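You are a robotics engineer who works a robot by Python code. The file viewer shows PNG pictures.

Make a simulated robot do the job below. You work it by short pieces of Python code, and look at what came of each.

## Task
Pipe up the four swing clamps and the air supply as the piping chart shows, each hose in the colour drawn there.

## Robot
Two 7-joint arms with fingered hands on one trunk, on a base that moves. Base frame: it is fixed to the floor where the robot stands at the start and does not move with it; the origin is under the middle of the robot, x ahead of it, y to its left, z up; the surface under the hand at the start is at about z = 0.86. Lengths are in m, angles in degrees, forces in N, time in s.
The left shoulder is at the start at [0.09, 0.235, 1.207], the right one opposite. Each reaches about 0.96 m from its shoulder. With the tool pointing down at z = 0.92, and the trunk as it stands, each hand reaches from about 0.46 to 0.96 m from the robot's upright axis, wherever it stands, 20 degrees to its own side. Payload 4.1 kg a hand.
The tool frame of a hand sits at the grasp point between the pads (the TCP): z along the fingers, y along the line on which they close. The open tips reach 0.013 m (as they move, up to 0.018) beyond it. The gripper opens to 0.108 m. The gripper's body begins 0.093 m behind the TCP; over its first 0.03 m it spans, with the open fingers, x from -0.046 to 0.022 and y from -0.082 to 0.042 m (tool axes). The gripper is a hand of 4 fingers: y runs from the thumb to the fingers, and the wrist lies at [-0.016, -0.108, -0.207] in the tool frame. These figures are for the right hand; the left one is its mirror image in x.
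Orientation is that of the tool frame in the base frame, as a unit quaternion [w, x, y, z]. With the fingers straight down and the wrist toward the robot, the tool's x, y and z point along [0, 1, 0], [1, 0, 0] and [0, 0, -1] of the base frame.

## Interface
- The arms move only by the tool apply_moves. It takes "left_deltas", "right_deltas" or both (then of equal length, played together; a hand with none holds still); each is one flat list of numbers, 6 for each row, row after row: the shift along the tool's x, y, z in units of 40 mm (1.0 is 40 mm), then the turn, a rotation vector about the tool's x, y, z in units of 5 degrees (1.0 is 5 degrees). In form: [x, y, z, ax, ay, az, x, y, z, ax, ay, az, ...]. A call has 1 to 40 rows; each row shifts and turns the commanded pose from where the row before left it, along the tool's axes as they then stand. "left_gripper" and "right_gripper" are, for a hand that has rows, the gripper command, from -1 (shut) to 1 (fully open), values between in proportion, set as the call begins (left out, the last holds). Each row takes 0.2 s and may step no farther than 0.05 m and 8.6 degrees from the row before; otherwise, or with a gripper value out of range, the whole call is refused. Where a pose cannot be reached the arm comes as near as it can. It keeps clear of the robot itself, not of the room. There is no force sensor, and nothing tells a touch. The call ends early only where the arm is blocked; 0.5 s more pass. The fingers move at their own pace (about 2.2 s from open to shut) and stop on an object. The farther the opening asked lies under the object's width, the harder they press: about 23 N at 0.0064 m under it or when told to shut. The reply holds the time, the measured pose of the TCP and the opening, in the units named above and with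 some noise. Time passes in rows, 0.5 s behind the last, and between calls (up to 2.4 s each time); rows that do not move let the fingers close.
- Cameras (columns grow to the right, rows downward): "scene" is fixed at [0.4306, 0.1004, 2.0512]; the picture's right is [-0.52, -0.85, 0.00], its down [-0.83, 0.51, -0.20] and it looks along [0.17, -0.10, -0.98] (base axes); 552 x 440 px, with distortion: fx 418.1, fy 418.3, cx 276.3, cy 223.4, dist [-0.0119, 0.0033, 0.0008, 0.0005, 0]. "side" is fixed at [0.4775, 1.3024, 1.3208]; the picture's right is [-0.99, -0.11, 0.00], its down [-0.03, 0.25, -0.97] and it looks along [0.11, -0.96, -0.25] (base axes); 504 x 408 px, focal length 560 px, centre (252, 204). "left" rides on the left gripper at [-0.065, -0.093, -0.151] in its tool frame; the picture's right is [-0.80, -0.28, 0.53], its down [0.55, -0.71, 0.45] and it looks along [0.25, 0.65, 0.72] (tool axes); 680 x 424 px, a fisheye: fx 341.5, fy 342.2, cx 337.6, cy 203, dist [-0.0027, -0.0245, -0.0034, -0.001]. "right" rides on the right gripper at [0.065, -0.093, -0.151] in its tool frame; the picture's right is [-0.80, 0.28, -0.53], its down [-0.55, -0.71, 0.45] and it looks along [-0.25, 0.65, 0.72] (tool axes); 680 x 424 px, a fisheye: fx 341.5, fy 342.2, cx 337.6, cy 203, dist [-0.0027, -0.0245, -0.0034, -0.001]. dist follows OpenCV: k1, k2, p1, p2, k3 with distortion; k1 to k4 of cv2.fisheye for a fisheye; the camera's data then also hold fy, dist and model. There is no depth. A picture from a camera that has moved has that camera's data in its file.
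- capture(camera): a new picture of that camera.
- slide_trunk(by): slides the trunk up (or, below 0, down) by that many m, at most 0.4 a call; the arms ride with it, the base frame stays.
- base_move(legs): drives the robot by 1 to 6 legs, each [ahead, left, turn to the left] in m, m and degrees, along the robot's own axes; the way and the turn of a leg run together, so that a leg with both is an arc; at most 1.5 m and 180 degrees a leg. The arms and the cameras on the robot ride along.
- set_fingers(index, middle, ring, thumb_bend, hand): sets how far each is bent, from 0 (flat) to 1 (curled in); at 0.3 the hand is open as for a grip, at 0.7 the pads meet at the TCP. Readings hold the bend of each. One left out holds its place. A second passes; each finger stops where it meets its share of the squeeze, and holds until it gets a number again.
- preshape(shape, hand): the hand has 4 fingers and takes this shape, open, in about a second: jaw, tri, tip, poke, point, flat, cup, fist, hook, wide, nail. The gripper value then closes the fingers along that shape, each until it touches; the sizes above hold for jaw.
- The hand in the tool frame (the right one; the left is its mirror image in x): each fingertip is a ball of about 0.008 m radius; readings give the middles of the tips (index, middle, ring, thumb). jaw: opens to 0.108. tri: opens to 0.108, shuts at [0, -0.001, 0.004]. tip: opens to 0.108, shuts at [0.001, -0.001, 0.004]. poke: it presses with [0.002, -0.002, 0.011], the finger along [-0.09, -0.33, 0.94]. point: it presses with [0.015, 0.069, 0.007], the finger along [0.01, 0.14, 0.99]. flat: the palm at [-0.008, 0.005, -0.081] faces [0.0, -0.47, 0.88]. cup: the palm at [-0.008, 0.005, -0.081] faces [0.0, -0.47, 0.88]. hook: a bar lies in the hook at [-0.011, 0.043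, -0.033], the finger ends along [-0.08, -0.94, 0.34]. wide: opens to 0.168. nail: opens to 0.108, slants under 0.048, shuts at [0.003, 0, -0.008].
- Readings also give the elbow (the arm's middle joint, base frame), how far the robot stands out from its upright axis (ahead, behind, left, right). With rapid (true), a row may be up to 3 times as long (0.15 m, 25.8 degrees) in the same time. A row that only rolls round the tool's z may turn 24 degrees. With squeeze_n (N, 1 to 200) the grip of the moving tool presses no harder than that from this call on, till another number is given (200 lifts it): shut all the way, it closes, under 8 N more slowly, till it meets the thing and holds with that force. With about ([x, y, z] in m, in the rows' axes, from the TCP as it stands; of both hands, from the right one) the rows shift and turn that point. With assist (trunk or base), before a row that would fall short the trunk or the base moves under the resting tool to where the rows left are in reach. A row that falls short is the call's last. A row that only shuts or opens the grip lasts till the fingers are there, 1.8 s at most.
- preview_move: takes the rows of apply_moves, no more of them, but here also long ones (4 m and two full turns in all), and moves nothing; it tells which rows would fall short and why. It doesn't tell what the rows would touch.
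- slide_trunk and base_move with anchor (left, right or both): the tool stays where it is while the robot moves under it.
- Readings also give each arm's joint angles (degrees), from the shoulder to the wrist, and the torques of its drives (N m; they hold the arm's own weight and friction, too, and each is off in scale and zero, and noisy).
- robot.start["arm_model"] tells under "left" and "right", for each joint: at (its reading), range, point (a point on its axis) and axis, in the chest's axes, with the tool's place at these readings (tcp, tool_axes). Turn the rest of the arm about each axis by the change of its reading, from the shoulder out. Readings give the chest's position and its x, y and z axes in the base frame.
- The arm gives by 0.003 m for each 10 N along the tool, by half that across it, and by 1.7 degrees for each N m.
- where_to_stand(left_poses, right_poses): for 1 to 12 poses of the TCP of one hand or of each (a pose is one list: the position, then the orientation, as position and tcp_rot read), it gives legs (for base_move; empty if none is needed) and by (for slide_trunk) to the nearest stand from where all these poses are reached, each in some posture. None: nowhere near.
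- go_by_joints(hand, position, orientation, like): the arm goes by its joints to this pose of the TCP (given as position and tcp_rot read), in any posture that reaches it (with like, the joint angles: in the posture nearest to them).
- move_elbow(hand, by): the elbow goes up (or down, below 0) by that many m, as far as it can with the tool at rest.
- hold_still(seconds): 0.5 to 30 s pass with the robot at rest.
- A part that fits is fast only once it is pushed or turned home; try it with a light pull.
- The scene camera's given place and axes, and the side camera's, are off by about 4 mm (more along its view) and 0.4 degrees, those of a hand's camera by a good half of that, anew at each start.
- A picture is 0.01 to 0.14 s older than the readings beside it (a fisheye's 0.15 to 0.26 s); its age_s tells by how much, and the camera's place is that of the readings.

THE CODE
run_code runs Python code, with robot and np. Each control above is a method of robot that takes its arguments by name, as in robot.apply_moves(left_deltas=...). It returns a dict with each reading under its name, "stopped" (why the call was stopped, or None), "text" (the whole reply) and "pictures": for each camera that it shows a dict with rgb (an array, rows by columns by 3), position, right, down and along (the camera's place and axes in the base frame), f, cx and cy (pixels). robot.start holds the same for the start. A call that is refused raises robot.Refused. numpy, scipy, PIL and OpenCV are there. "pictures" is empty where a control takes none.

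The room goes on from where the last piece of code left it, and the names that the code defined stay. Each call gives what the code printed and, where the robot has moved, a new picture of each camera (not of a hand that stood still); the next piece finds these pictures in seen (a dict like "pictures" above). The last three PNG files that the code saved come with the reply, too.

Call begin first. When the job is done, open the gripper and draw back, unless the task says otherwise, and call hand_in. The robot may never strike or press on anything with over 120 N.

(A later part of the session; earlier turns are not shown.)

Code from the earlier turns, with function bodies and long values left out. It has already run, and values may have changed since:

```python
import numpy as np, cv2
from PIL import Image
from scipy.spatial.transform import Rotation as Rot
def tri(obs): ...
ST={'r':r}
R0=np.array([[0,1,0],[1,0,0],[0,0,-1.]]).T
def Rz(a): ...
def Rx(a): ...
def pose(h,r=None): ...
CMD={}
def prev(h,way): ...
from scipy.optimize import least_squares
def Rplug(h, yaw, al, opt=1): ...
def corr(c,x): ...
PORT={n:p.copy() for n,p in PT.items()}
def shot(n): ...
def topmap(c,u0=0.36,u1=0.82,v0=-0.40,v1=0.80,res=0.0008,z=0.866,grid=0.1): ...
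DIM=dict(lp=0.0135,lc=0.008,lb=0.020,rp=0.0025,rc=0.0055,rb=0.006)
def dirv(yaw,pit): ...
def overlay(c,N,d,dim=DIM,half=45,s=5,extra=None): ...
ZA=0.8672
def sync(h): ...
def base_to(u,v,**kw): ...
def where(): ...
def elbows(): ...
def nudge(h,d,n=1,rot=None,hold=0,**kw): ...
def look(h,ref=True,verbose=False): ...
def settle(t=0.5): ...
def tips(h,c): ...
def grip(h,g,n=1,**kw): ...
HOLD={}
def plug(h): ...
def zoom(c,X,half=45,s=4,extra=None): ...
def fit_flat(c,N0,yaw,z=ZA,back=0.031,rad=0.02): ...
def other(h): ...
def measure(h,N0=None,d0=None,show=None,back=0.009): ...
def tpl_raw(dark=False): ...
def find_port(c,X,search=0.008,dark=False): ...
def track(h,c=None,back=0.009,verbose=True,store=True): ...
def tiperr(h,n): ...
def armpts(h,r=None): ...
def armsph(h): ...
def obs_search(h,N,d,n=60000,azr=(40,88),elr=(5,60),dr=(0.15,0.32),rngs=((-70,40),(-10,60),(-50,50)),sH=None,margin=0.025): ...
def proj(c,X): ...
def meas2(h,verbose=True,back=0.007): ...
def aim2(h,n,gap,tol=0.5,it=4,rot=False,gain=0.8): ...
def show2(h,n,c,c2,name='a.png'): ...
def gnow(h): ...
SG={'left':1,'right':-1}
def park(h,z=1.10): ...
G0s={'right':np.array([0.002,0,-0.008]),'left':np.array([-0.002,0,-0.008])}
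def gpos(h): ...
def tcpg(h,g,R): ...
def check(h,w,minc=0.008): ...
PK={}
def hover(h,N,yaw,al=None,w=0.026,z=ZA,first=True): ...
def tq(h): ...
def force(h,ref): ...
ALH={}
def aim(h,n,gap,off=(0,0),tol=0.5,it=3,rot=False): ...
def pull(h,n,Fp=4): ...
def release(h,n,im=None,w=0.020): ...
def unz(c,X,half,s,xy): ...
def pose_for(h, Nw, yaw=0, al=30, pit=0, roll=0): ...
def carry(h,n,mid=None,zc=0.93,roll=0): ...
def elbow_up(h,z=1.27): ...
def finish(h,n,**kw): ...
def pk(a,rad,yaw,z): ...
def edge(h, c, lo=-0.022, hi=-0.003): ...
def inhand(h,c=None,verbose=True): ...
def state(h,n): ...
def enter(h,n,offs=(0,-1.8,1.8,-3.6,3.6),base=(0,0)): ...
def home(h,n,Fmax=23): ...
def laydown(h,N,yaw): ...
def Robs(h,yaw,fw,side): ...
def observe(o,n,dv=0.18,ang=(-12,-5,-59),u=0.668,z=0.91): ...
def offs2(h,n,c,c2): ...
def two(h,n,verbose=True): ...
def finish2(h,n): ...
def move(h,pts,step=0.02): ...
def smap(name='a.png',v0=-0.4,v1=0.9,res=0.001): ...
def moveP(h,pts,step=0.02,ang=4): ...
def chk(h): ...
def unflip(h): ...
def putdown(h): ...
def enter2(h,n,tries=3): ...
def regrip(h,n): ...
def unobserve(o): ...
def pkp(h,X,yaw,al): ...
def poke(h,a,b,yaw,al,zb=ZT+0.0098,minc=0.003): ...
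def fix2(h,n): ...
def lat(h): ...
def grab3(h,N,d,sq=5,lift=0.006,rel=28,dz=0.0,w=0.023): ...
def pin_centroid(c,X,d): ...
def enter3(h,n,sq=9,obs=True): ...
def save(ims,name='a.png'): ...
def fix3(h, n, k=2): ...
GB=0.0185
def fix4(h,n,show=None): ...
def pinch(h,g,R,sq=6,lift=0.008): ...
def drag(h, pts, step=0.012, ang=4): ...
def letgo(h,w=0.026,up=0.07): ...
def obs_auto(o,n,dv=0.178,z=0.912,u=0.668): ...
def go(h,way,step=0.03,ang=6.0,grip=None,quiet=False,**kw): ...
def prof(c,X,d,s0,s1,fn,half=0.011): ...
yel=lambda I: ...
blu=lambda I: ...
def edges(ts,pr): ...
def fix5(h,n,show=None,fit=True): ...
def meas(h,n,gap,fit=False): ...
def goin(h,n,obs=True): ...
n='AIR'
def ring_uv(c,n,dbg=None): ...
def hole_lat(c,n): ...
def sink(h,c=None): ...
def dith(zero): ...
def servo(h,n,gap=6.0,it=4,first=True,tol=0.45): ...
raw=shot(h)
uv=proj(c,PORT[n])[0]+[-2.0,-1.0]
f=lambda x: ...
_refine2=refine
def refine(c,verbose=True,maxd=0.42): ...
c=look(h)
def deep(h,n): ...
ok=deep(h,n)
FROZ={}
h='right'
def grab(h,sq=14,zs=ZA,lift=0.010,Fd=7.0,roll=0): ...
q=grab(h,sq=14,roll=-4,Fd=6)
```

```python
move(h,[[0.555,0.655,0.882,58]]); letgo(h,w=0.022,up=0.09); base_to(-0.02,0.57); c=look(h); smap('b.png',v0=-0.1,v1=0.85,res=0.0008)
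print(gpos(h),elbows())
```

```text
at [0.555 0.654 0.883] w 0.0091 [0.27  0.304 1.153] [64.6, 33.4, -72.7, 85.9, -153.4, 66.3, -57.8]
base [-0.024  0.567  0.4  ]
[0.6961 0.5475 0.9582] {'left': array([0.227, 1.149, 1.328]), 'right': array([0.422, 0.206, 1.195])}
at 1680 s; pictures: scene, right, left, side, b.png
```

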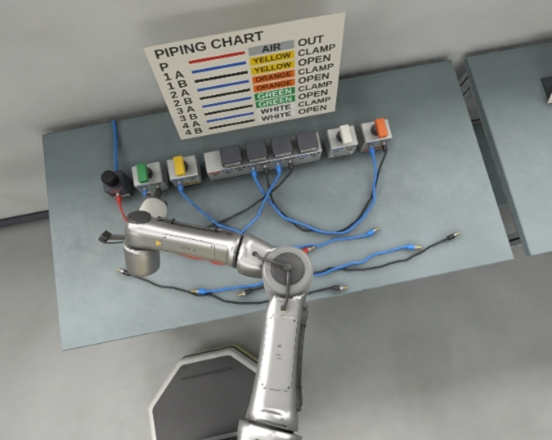

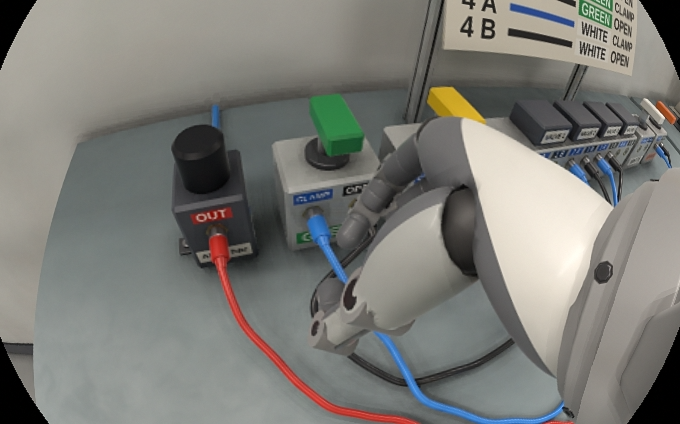

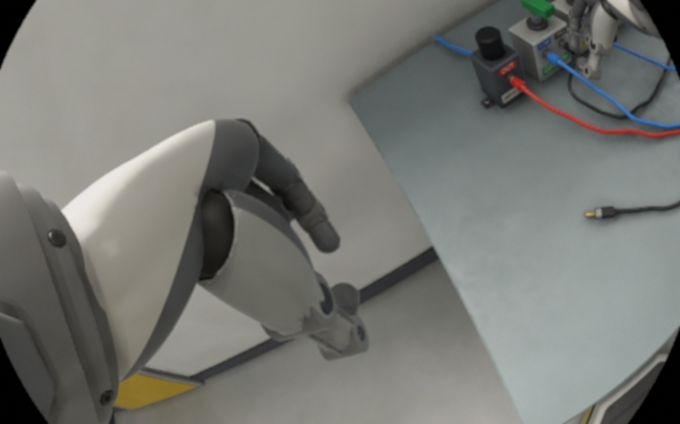

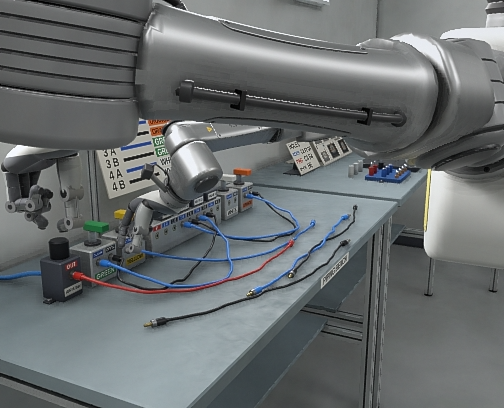

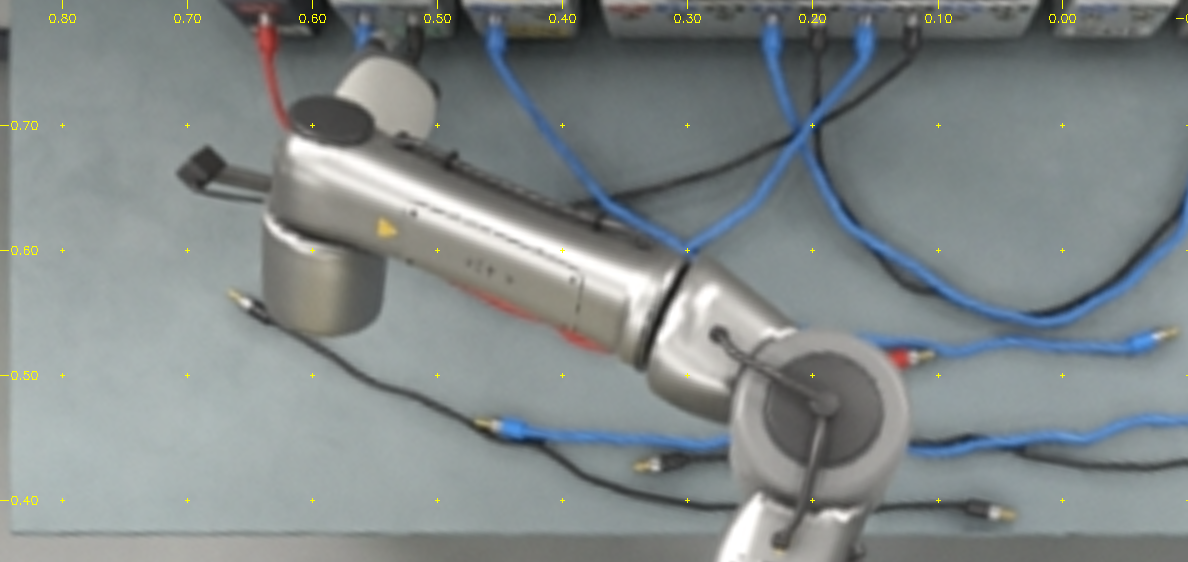

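```python
hover(h,[0.556,0.655],56,al=30,w=0.021); q=grab(h,sq=14); print(elbows())
```

```text
far fit [0.5574 0.652  0.8672] 57.1 0.65
near fit [0.5581 0.653  0.8672] 58.1 0.73 elbow [0.427 0.276 1.145] [67.0, 24.9, -80.5, 104.4, -158.0, 87.4, -39.8]
down [-0.2  0.2  3.7] F [ 2.2  0.1 -7.4]
shut w 0.0121 [1.2 0.7 1.4]
inhand ahead,y,up mm [17.4 -0.3 -0. ] yaw,pit [-1.  -0.1] iou 0.71 w 0.0109 edge [-7.4  0.8]
  sink -2.3 mm, w 0.0109, tips [[3.2, 12.8, -7.3], [0.4, -12.3, -9.3]] iou 0.72
{'left': array([0.229, 1.151, 1.327]), 'right': array([0.426, 0.281, 1.153])}
at 1691 s; pictures: scene, right, side, a.png, b.png
```

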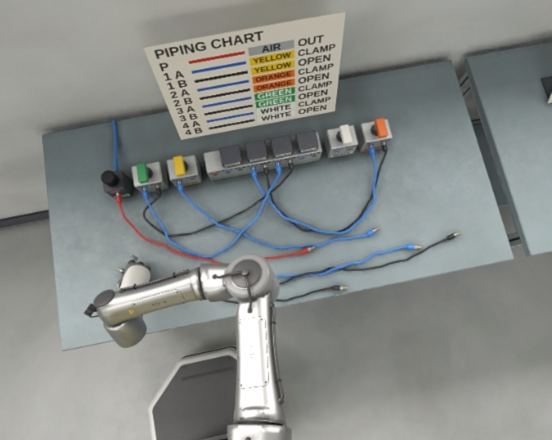

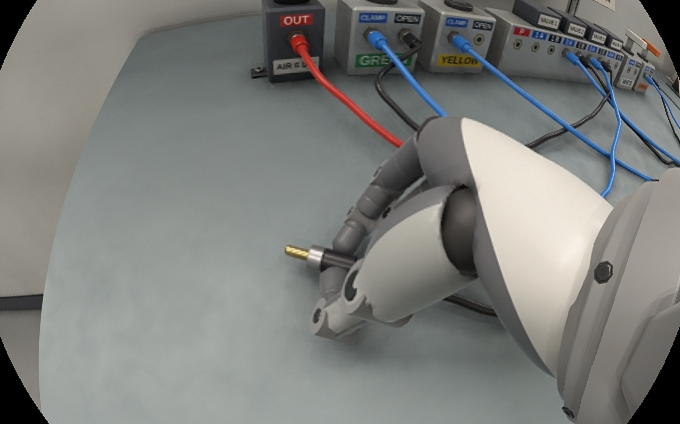

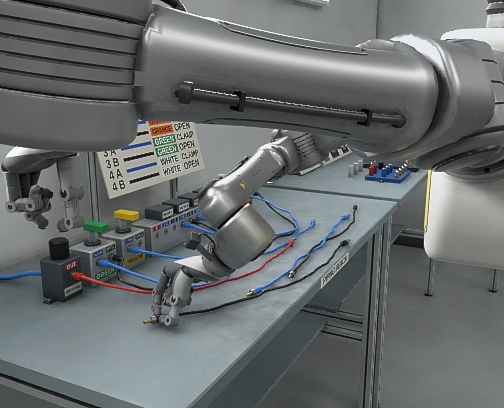

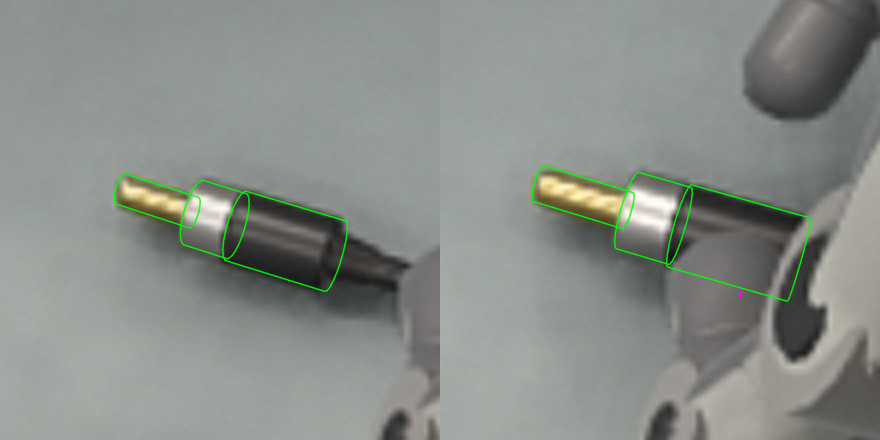

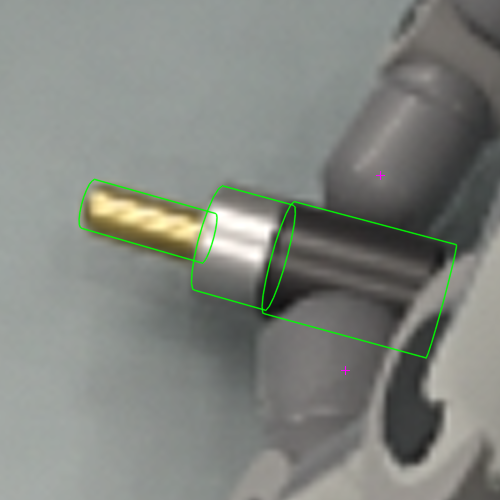

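```python
n='YO'
carry(h,n,mid=[[0.60,0.645,0.915,48],[0.665,0.60,0.935,32],[0.685,0.50,0.938,15],[0.69,0.42,0.935,3]],zc=0.928,roll=25)
s,q=sink(h)
if s>-6:
    aim(h,n,0.010,rot=True,it=1); obs_auto('left',n,z=0.925,u=0.66,dv=0.17); c,c2,q=fix2(h,n); c,c2,e,L_=meas(h,n,8,fit=True); show2(h,n,c,c2,'a.png'); print(c.get('ports'),c2.get('ports')); sink(h)
```

```text
right ['YO', 'P', '1A', '1B'] shift mm [-0.8 -1.4 -1.6] deg [ 0.    0.01 -0.12] res 0.19
inhand ahead,y,up mm [17.4 -1.4 -0.2] yaw,pit [2.6 0.2] iou 0.75 w 0.0106 edge [-8.  1.]
tip [-12.2  -1.5   0.3] [0.398 0.179 1.154] [61.3, 38.5, -58.8, 76.3, -136.9, 84.1, -25.4]
  sink -4.0 mm, w 0.0106, tips [[3.2, 12.8, -7.3], [1.7, -13.5, -9.3]] iou 0.72
  aim 1 [-11.2  -2.1  -2.6] [ 0.2 -0.3]
observer (-12, -5, -59) 0.131 [0.327 0.963 1.04 ] [42.1, 33.1, -46.7, 68.1, -74.6, 34.8, -167.7]
inhand ahead,y,up mm [17.4 -1.4 -0.2] yaw,pit [2.4 0.2] iou 0.7 w 0.0096 edge [-8.  1.]
 fix2 along ray mm -0.7 two [-2.6 -2. ] q 0.7 0.39
 fix2 along ray mm -0.0 two [-2.6 -1.9] q 0.7 0.39
 fix5 tip [-11.6  -2.7  -2. ] dir [0.1 0. ] prof [-0.1 -0.1] 6.3/0.52 7.9/0.41 w 0.0096
   hole [(-0.4, 0.49), (-0.02, 0.43)] e [-3.6 -3.1 -2.2] lat [ 2.93 -0.37]
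['YO', 'P', '1A', '1B'] ['P']
  sink -4.0 mm, w 0.0096, tips [[3.2, 12.8, -7.3], [1.7, -13.5, -9.3]] iou 0.71
at 1705 s; pictures: scene, right, left, side, c.png, a.png
```

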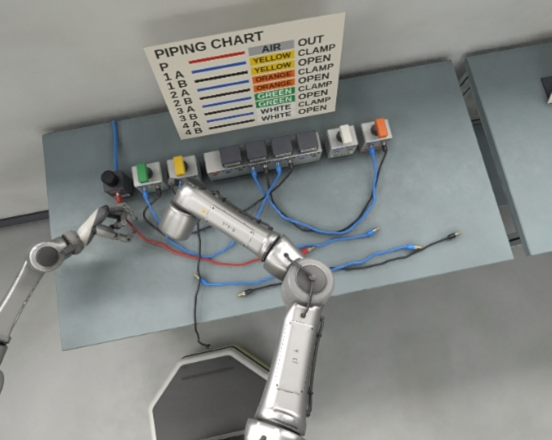

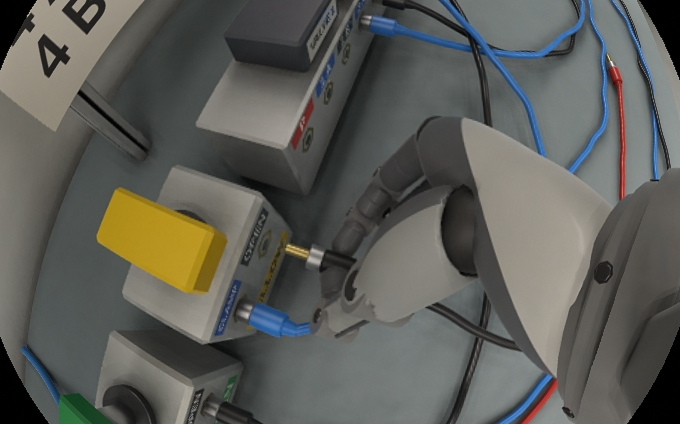

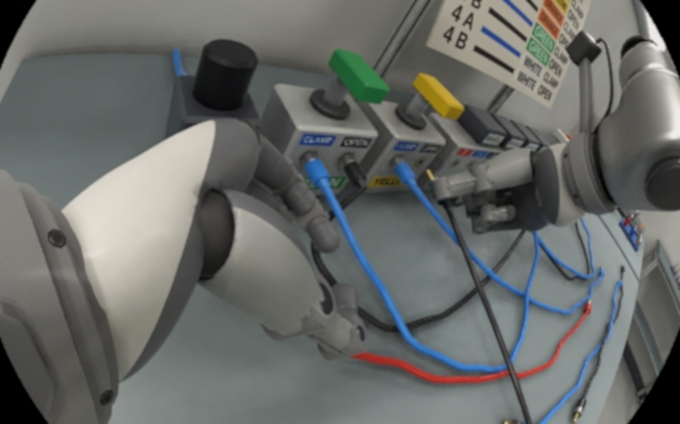

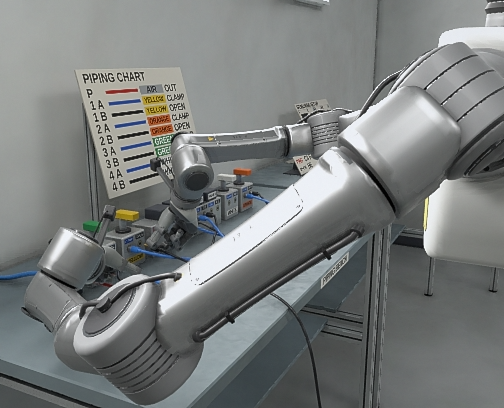

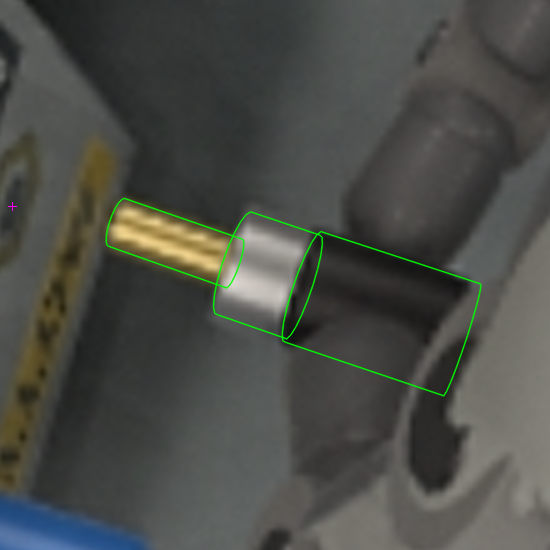

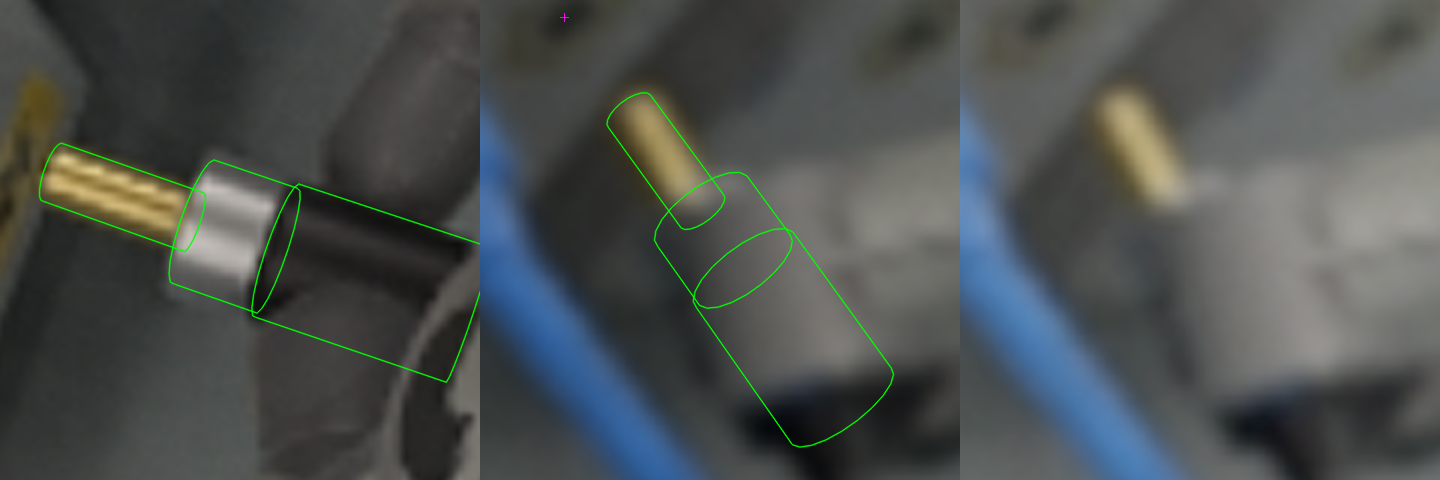

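```python
e=servo(h,n,gap=6.5,it=4,first=False); print(e)
if e<0.9: ok=goin(h,n); print(ok)
```

```text
fix5 tip [-11.5  -2.7  -2.1] dir [0.1 0. ] prof [-0.  -0.2] 6.3/0.52 8.0/0.41 w 0.0096
   hole [(-0.39, 0.51), (-0.16, 0.4)] e [-5.  -3.1 -2.2] lat [ 2.93 -0.36]
  sink -4.0 mm, w 0.0096, tips [[3.2, 12.8, -7.3], [1.7, -13.5, -9.3]] iou 0.71
 fix5 tip [-7.2  0.6 -0.7] dir [0.1 0.1] prof [0.1 0.2] 6.4/0.46 8.0/0.41 w 0.0098
   hole [(0.15, 0.35), (-0.04, 0.49)] e [-0.7  0.8 -0.6] lat [-0.82 -0.9 ]
  sink -4.4 mm, w 0.0098, tips [[3.2, 12.8, -7.3], [1.7, -13.5, -9.3]] iou 0.75
 fix5 tip [-5.7  2.1 -3.5] dir [0.1 0.1] prof [ 0.8 -2.3] 6.4/0.44 7.9/0.41 w 0.008
   hole [(-0.11, 0.36), (0.06, 0.46)] e [ 0.8  2.  -3.6] lat [-2.37 -4.12]
  sink -5.0 mm, w 0.0080, tips [[3.4, 10.3, -7.8], [2.3, -12.5, -9.3]] iou 0.75
 fix5 tip [-4.9 -0.7  1.5] dir [0.1 0.1] prof [-0.1  0.4] 6.1/0.35 7.6/0.42 w 0.0076
   hole [(0.01, 0.47), (0.25, 0.52)] e [ 1.6 -0.7  1.2] lat [0.78 1.38]
  sink -5.6 mm, w 0.0076, tips [[3.4, 10.3, -7.8], [2.3, -12.5, -9.3]] iou 0.73
1.1968147326214835
at 1711 s; pictures: scene, right, side, e.png
```

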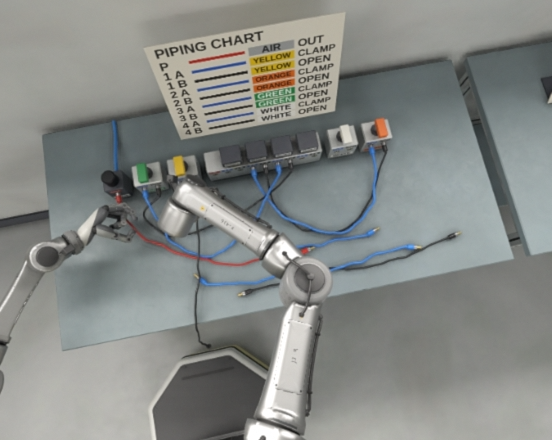

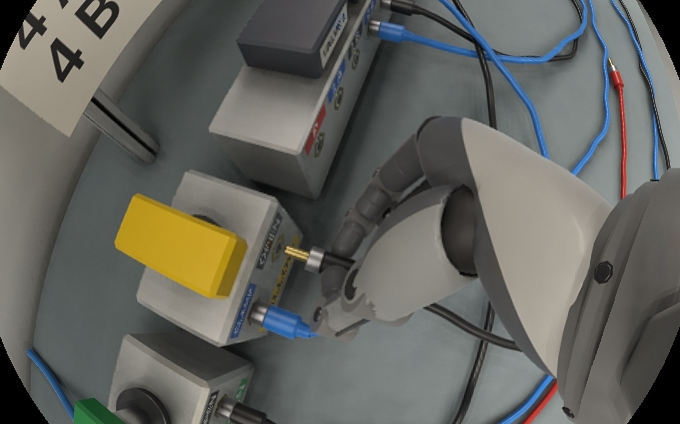

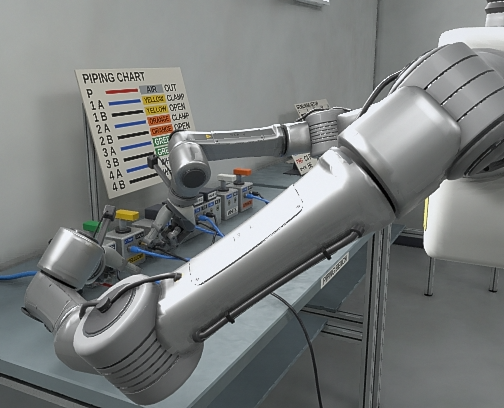

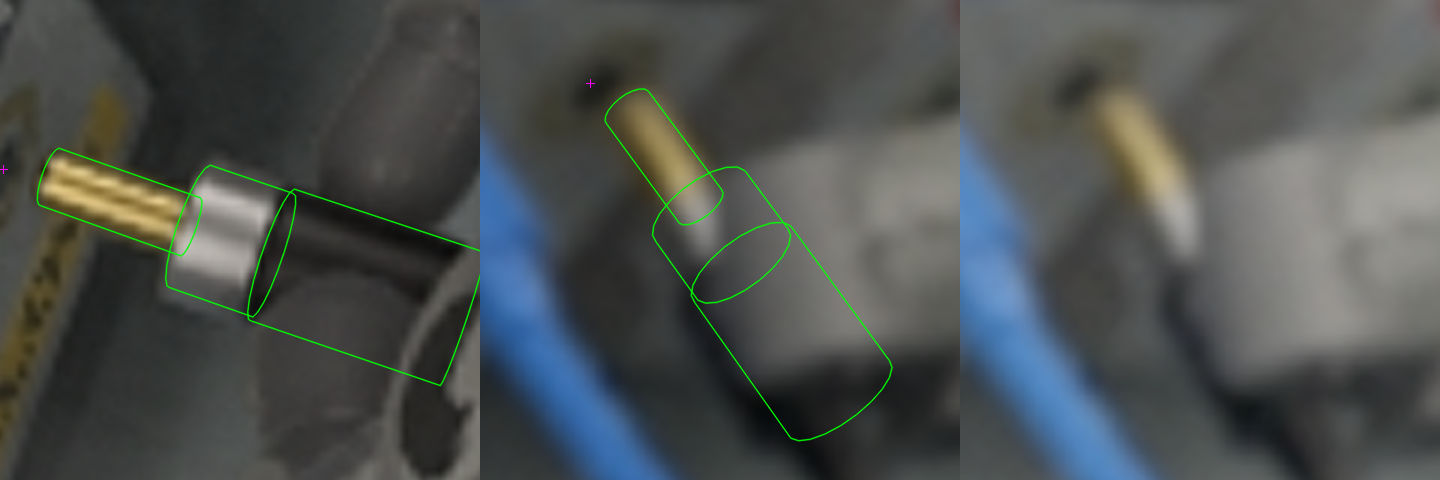

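```python
e=servo(h,n,gap=5.0,it=3,first=False,tol=0.6); print(e)
if e<0.9: ok=goin(h,n); print(ok)
```

```text
fix5 tip [-4.9 -0.7  1.5] dir [0.1 0.1] prof [0.  0.1] 6.1/0.35 7.5/0.42 w 0.0076
   hole [(0.06, 0.46), (0.24, 0.51)] e [ 0.1 -0.7  1.3] lat [0.76 1.43]
  sink -5.7 mm, w 0.0076, tips [[3.4, 10.3, -7.8], [2.3, -12.5, -9.3]] iou 0.73
 fix5 tip [-4.9  0.6  0.7] dir [0.1 0.1] prof [-0.  -0.4] 6.2/0.38 7.5/0.41 w 0.0075
   hole [(-0.23, 0.51), (0.42, 0.56)] e [0.1 0.3 0.1] lat [-0.33 -0.11]
  sink -5.3 mm, w 0.0075, tips [[3.4, 10.3, -7.8], [2.3, -12.5, -9.3]] iou 0.75
0.3425945677640029
  in [0.  0.4 0.3] F [-0.9 -0.1  1.1] slip 0.2 depth -0.2 w 0.0079
  in [ 1.6 -0.4  0.3] F [-0.8 -0.1  1.9] slip 0.2 depth 1.4 w 0.008
  in [ 2.6 -0.1  0.1] F [ 0.5 -0.1  0.8] slip 0.4 depth 2.2 w 0.0083
  in [3.6 0.5 1. ] F [1.6 0.4 1.5] slip 0.6 depth 3.0 w 0.008
True
at 1719 s; pictures: scene, right, side, e.png, c.png
```

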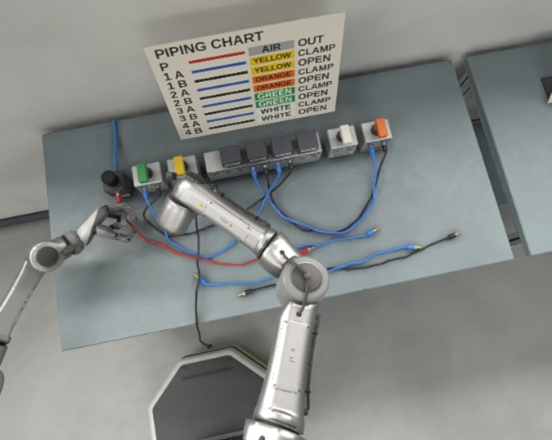

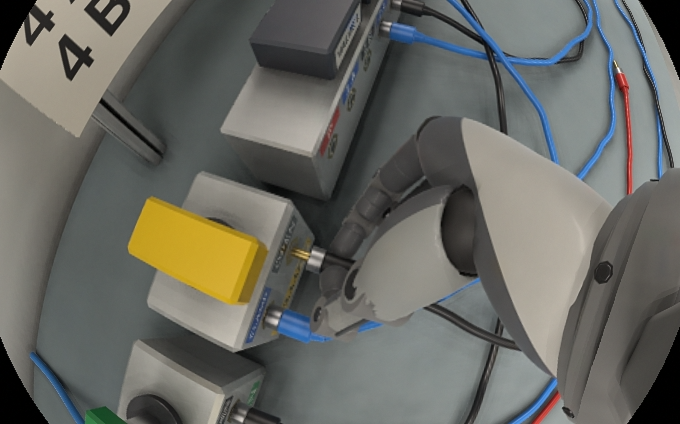

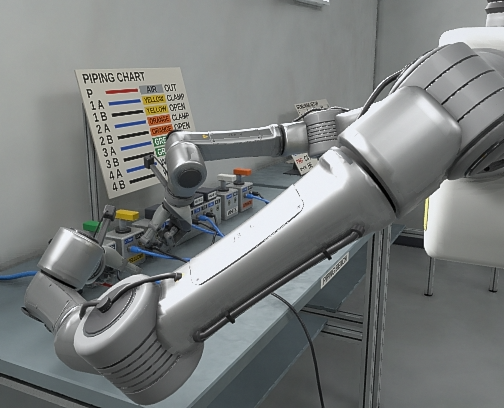

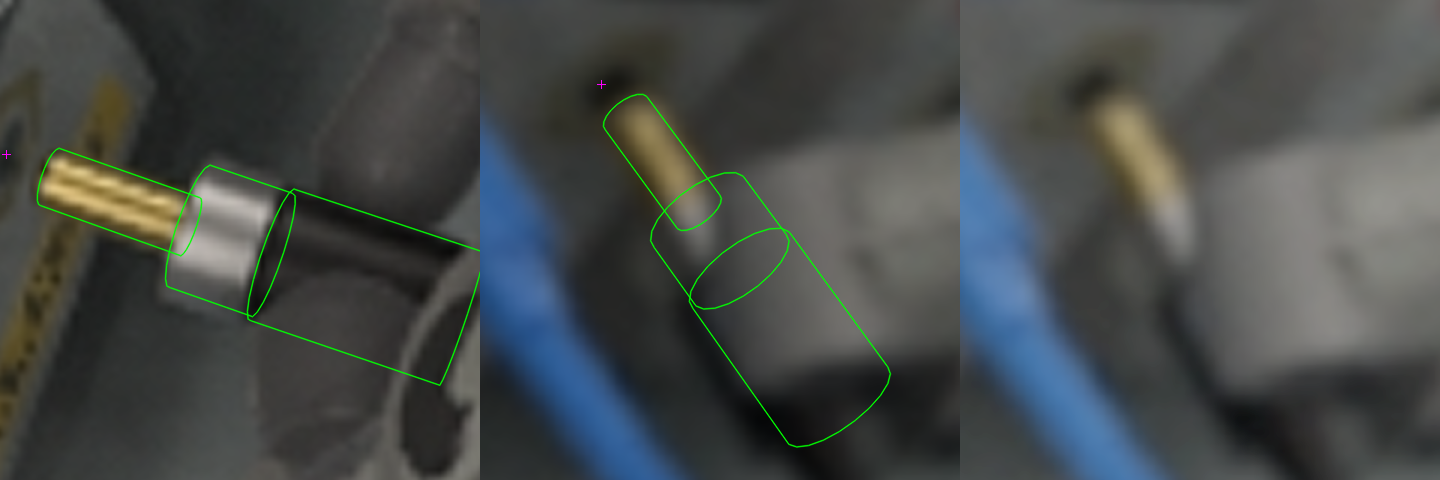

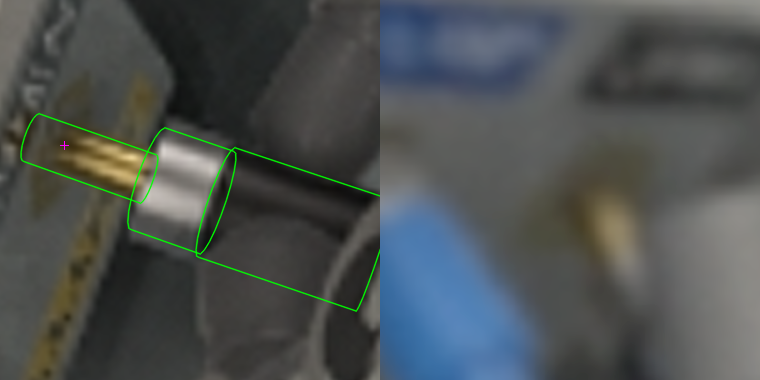

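```python
ok=deep(h,n); print(ok)
```

```text
in [ 5.1 -0.   0.7] F [ 4.1 -0.   0.4] slip 1.0 depth 4.1 w 0.0085
  in [ 5.9 -0.7  0.3] F [5.7 0.1 0.5] slip 1.6 depth 4.3 w 0.0077
  in [ 8.7 -0.   1.4] F [5.7 0.4 0.7] slip 1.8 depth 6.9 w 0.0086
  half [ 8.7 -0.1  1.4] F [5.7 0.4 0.7] slip 1.8 depth 6.9 w 0.0086
regrip g [-19.3  -0.7  -0.6] depth 7.2 F [0.4 0.4 1.4] w 0.0096
 push 0 [7.5 0.2 1. ] F [ 5.9 -0.2  0.3] slip 0.4 depth 7.1 0.91 w 0.0101
 push 1 [9.6 0.  1.1] F [10.9  0.2  0.5] slip 0.8 depth 8.8 0.93 w 0.01
 push 2 [10.7  0.   0.8] F [13.4  0.2  0.6] slip 1.0 depth 9.7 0.92 w 0.0103
 push 3 [11.3  0.4  0.9] F [15.6  0.4 -0.6] slip 1.4 depth 9.9 0.91 w 0.011
 push 4 [15.   0.7  1.4] F [11.5  0.5  0.2] slip 1.2 depth 13.8 0.86 w 0.0108
 push 5 [15.6  0.7  1.5] F [17.2  1.8 -0.7] slip 1.6 depth 14.0 0.88 w 0.011
 push 6 [16.   0.6  1.9] F [19.8  0.5 -0.3] slip 2.0 depth 14.0 0.91 w 0.011
 pull [13.9  0.2  0.9] F [-4.6  1.1 -1.3]
DONE YO
True
at 1755 s; pictures: scene, right, side, c.png, a.png, b.png
```

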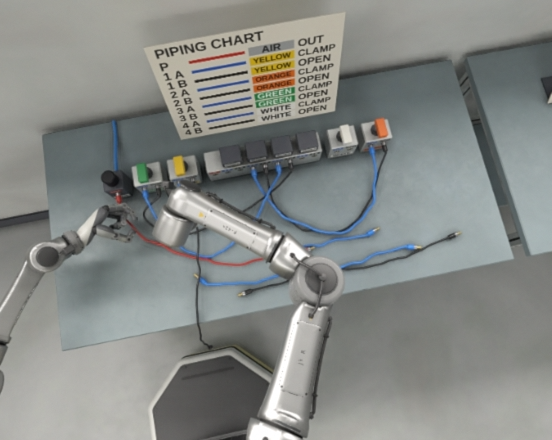

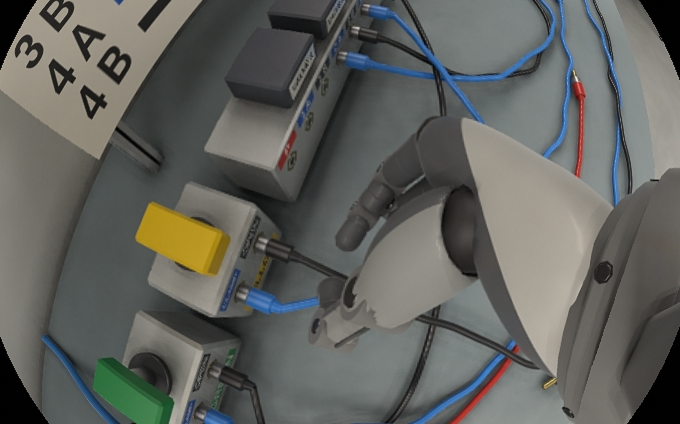

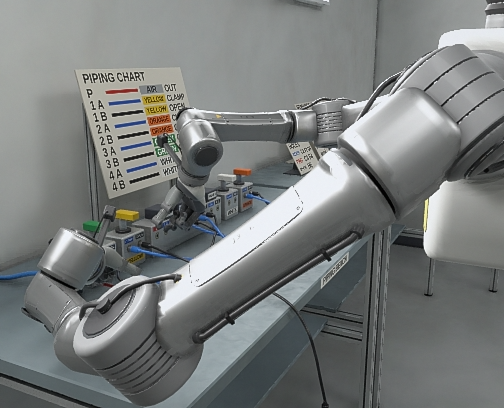

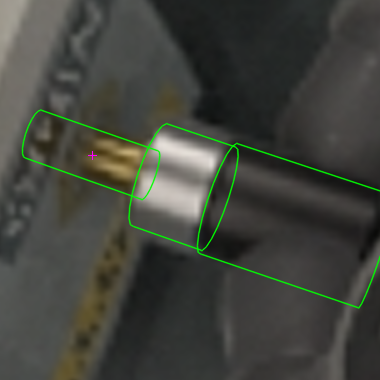

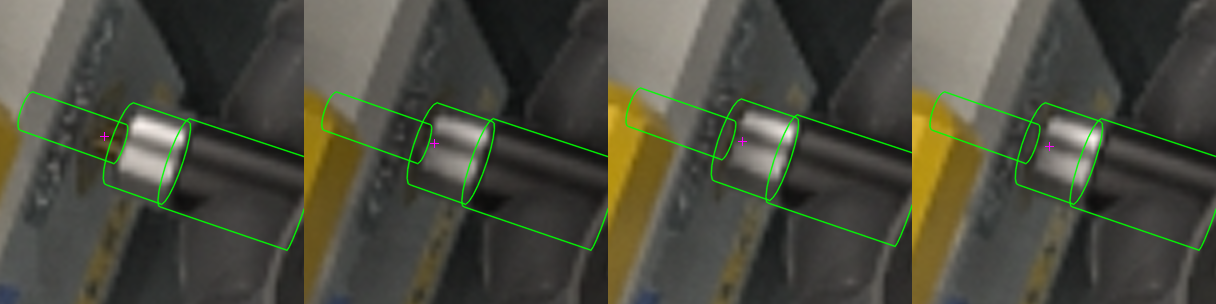

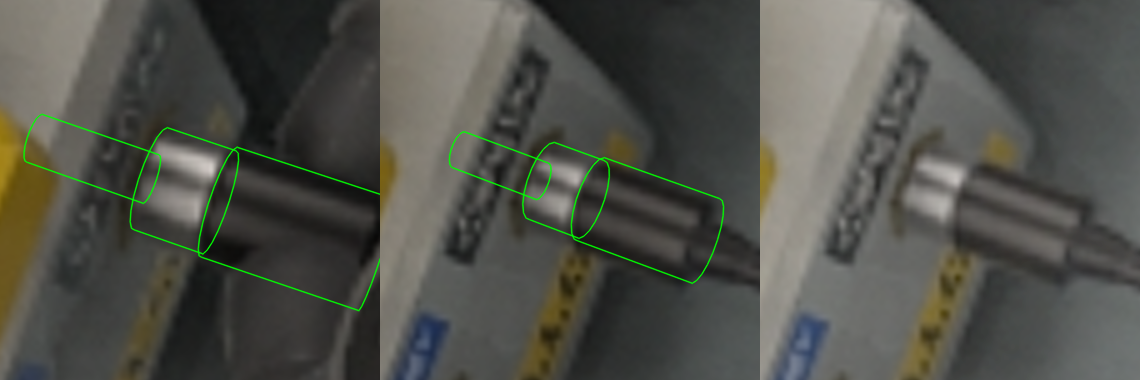

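```python
unobserve('left'); park('right'); unflip('left'); unflip('right'); elbow_up('left',1.33); base_to(-0.28,0.62); settle(2); print(elbows())
cs=shot('scene'); cd=shot('side'); cr=look('right',False)
X=tri([(cs,np.array([209,347.])),(cd,np.array([322,404.]))]); print(X)
X=X[0]; save([zoom(cs,X,40,5),zoom(cr,X,80,3)])
```

```text
parked left [0.538 0.872 1.096] [0.223 1.153 1.33 ] [67.8, 85.4, -58.9, 118.3, -110.8, 66.2, -124.7]
parked right [0.535 0.266 1.098] [ 0.222 -0.009  1.348] [70.6, 88.0, -63.3, 118.8, -109.5, 63.7, -124.6]
base [-0.282  0.625  0.6  ]
{'left': array([-0.033,  1.205,  1.333]), 'right': array([-0.036,  0.041,  1.35 ])}
(array([0.2968, 0.4781, 0.6745]), [array([-0.7, -1.2]), array([2.3, 0.2])])
at 1767 s; pictures: scene, right, left, side, a.png
```

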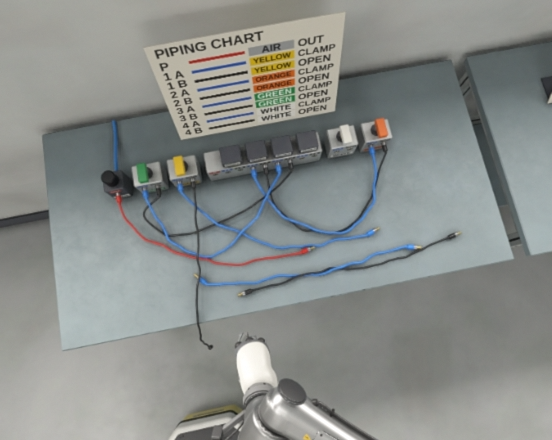

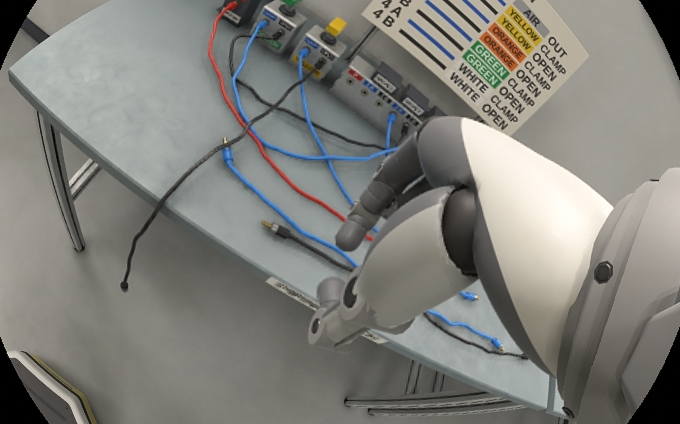

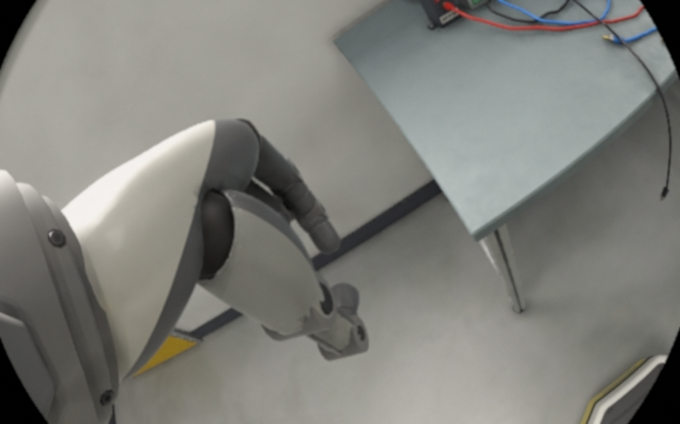

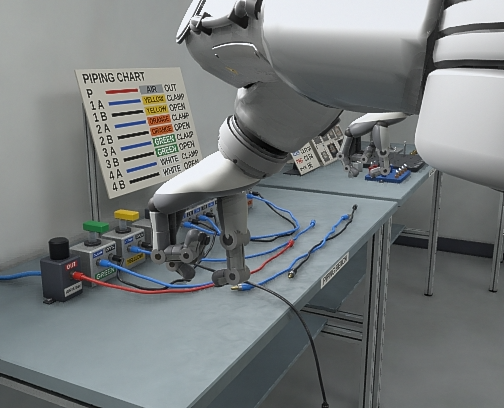

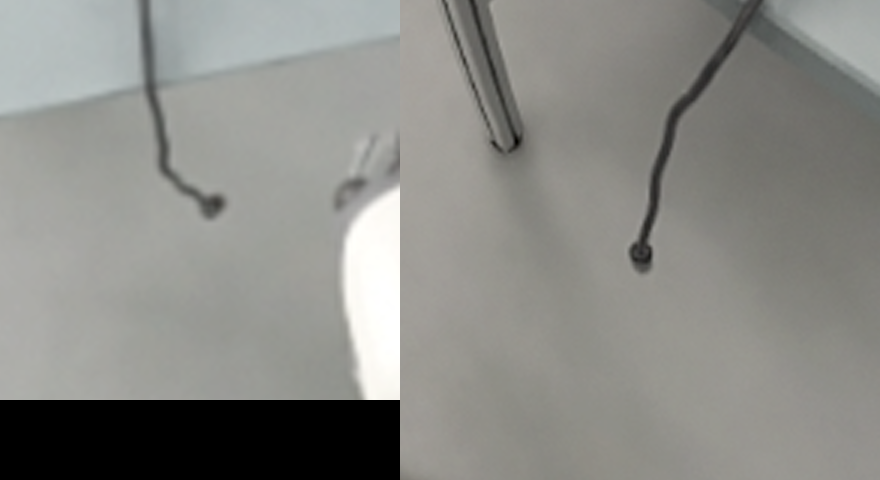

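```python
import inspect
print(where())
```

```text
[-0.282  0.625  0.6  ]
at 1767 s; pictures: none, as the robot has not moved
```

```python
cs=shot('scene'); cd=shot('side')
Image.fromarray(topmap(cs,u0=0.15,u1=0.85,v0=-0.45,v1=0.9,res=0.001)).save('a.png')
Image.fromarray(cv2.resize(cs['rgb'],None,fx=2,fy=2,interpolation=cv2.INTER_CUBIC)).save('b.png')
Image.fromarray(cv2.resize(cd['rgb'],None,fx=2,fy=2,interpolation=cv2.INTER_CUBIC)).save('c.png')
print(G0s,R0,SG)
```

```text
{'right': array([ 0.002,  0.   , -0.008]), 'left': array([-0.002,  0.   , -0.008])} [[ 0.  1.  0.]
 [ 1.  0.  0.]
 [ 0.  0. -1.]] {'left': 1, 'right': -1}
at 1767 s; pictures: a.png, b.png, c.png
```

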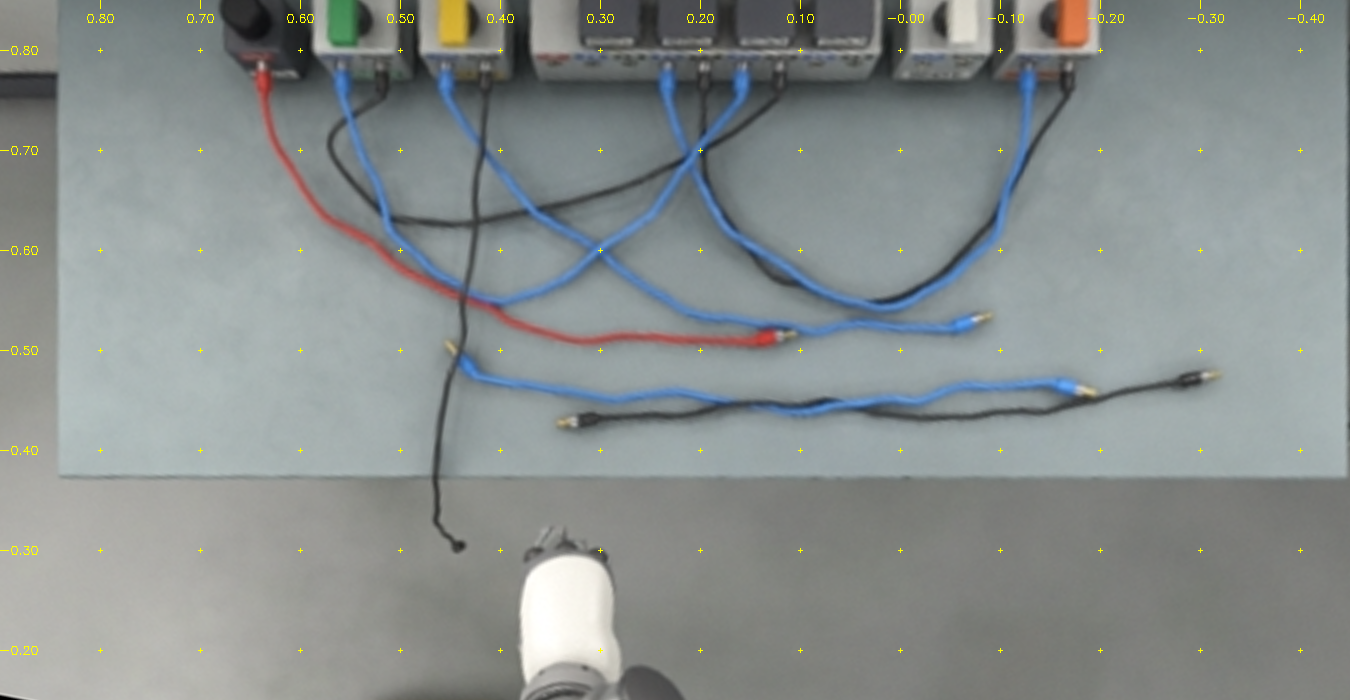

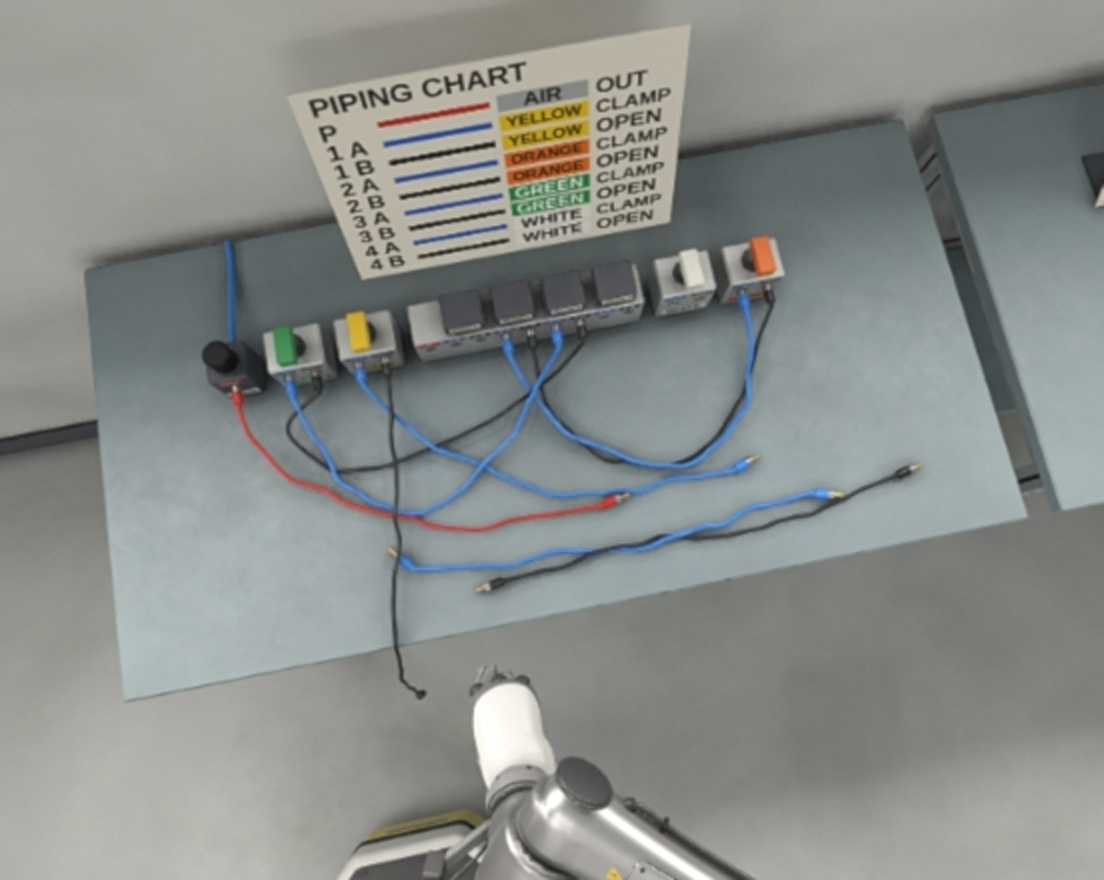

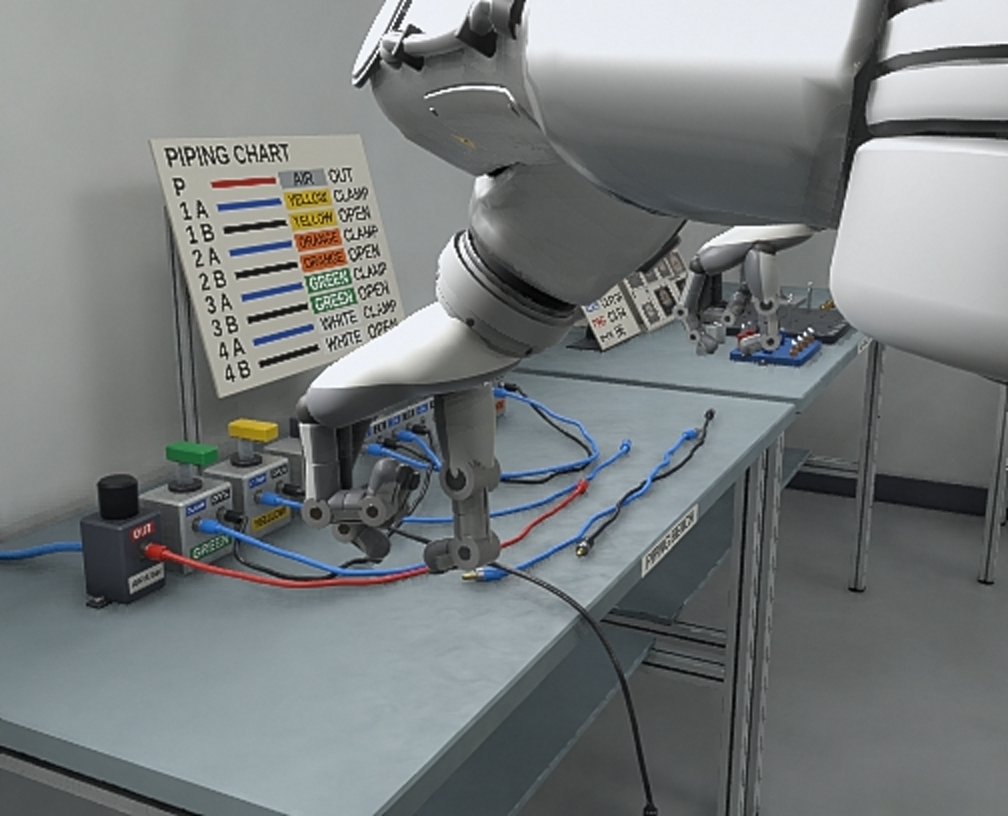

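```python
h='right'; sync(h); G=np.array([0.297,0.478,0.68])
print(pose(h)[0],pose('left')[0]); print({k:v for k,v in ST['r'].items() if 'stand' in k or 'chest' in k})
for yaw,al in [(0,60),(20,60),(40,60),(30,45),(60,50)]:
    R=Rplug(h,yaw,al); gp=G-R[:,2]*0.07
    Rm=Rot.from_matrix([R,R0]).mean().as_matrix()
    w=[(np.array([0.24,0.38,0.95]),Rm),(tcpg(h,gp,R),R),(tcpg(h,G,R),R)]
    print(yaw,al,prev(h,w)[:300])
print(DIM)
```

```text
[0.2795 0.3183 1.0963] [0.2816 0.9231 1.0966]
{'stands out': [0.623, 0.289, 0.655, 0.66], 'chest position': [-0.042, 0.679, 1.263], 'chest axes': [[0.9408, -0.339, -0.0034], [0.339, 0.9408, 0.0], [0.0032, -0.0012, 1.0]]}
0 60 every row is in reach
right fingertips at the last pose, as now bent (base frame): [[0.439, 0.328, 0.679], [0.406, 0.364, 0.691], [0.391, 0.373, 0.68], [0.45, 0.363, 0.679]]
20 60 right hand would fall short: row 2, 3, 4, 5 (row 2: joint 5 at its end (1 is at the shoulder); short by 0.003 m and 1.0 degrees; another posture of the arm reaches the last pose; with assist the robot looks for a place from which the rows are in reach)
right fingertips at the last pose, as now bent 
40 60 every row is in reach
right fingertips at the last pose, as now bent (base frame): [[0.452, 0.329, 0.679], [0.403, 0.335, 0.691], [0.387, 0.332, 0.68], [0.438, 0.362, 0.679]]
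30 45 right hand would fall short: row 3 (row 3: joint 5 at its end (1 is at the shoulder); short by 0.072 m and 11.0 degrees; another posture of the arm reaches the last pose; with assist the robot looks for a place from which the rows are in reach)
right fingertips at the last pose, as now bent (base fr
60 50 every row is in reach
right fingertips at the last pose, as now bent (base frame): [[0.457, 0.332, 0.679], [0.412, 0.323, 0.698], [0.395, 0.314, 0.69], [0.432, 0.359, 0.679]]
{'lp': 0.014, 'lc': 0.008, 'lb': 0.018, 'rp': 0.0028, 'rc': 0.0059, 'rb': 0.0063}
at 1767 s; pictures: scene, side
```

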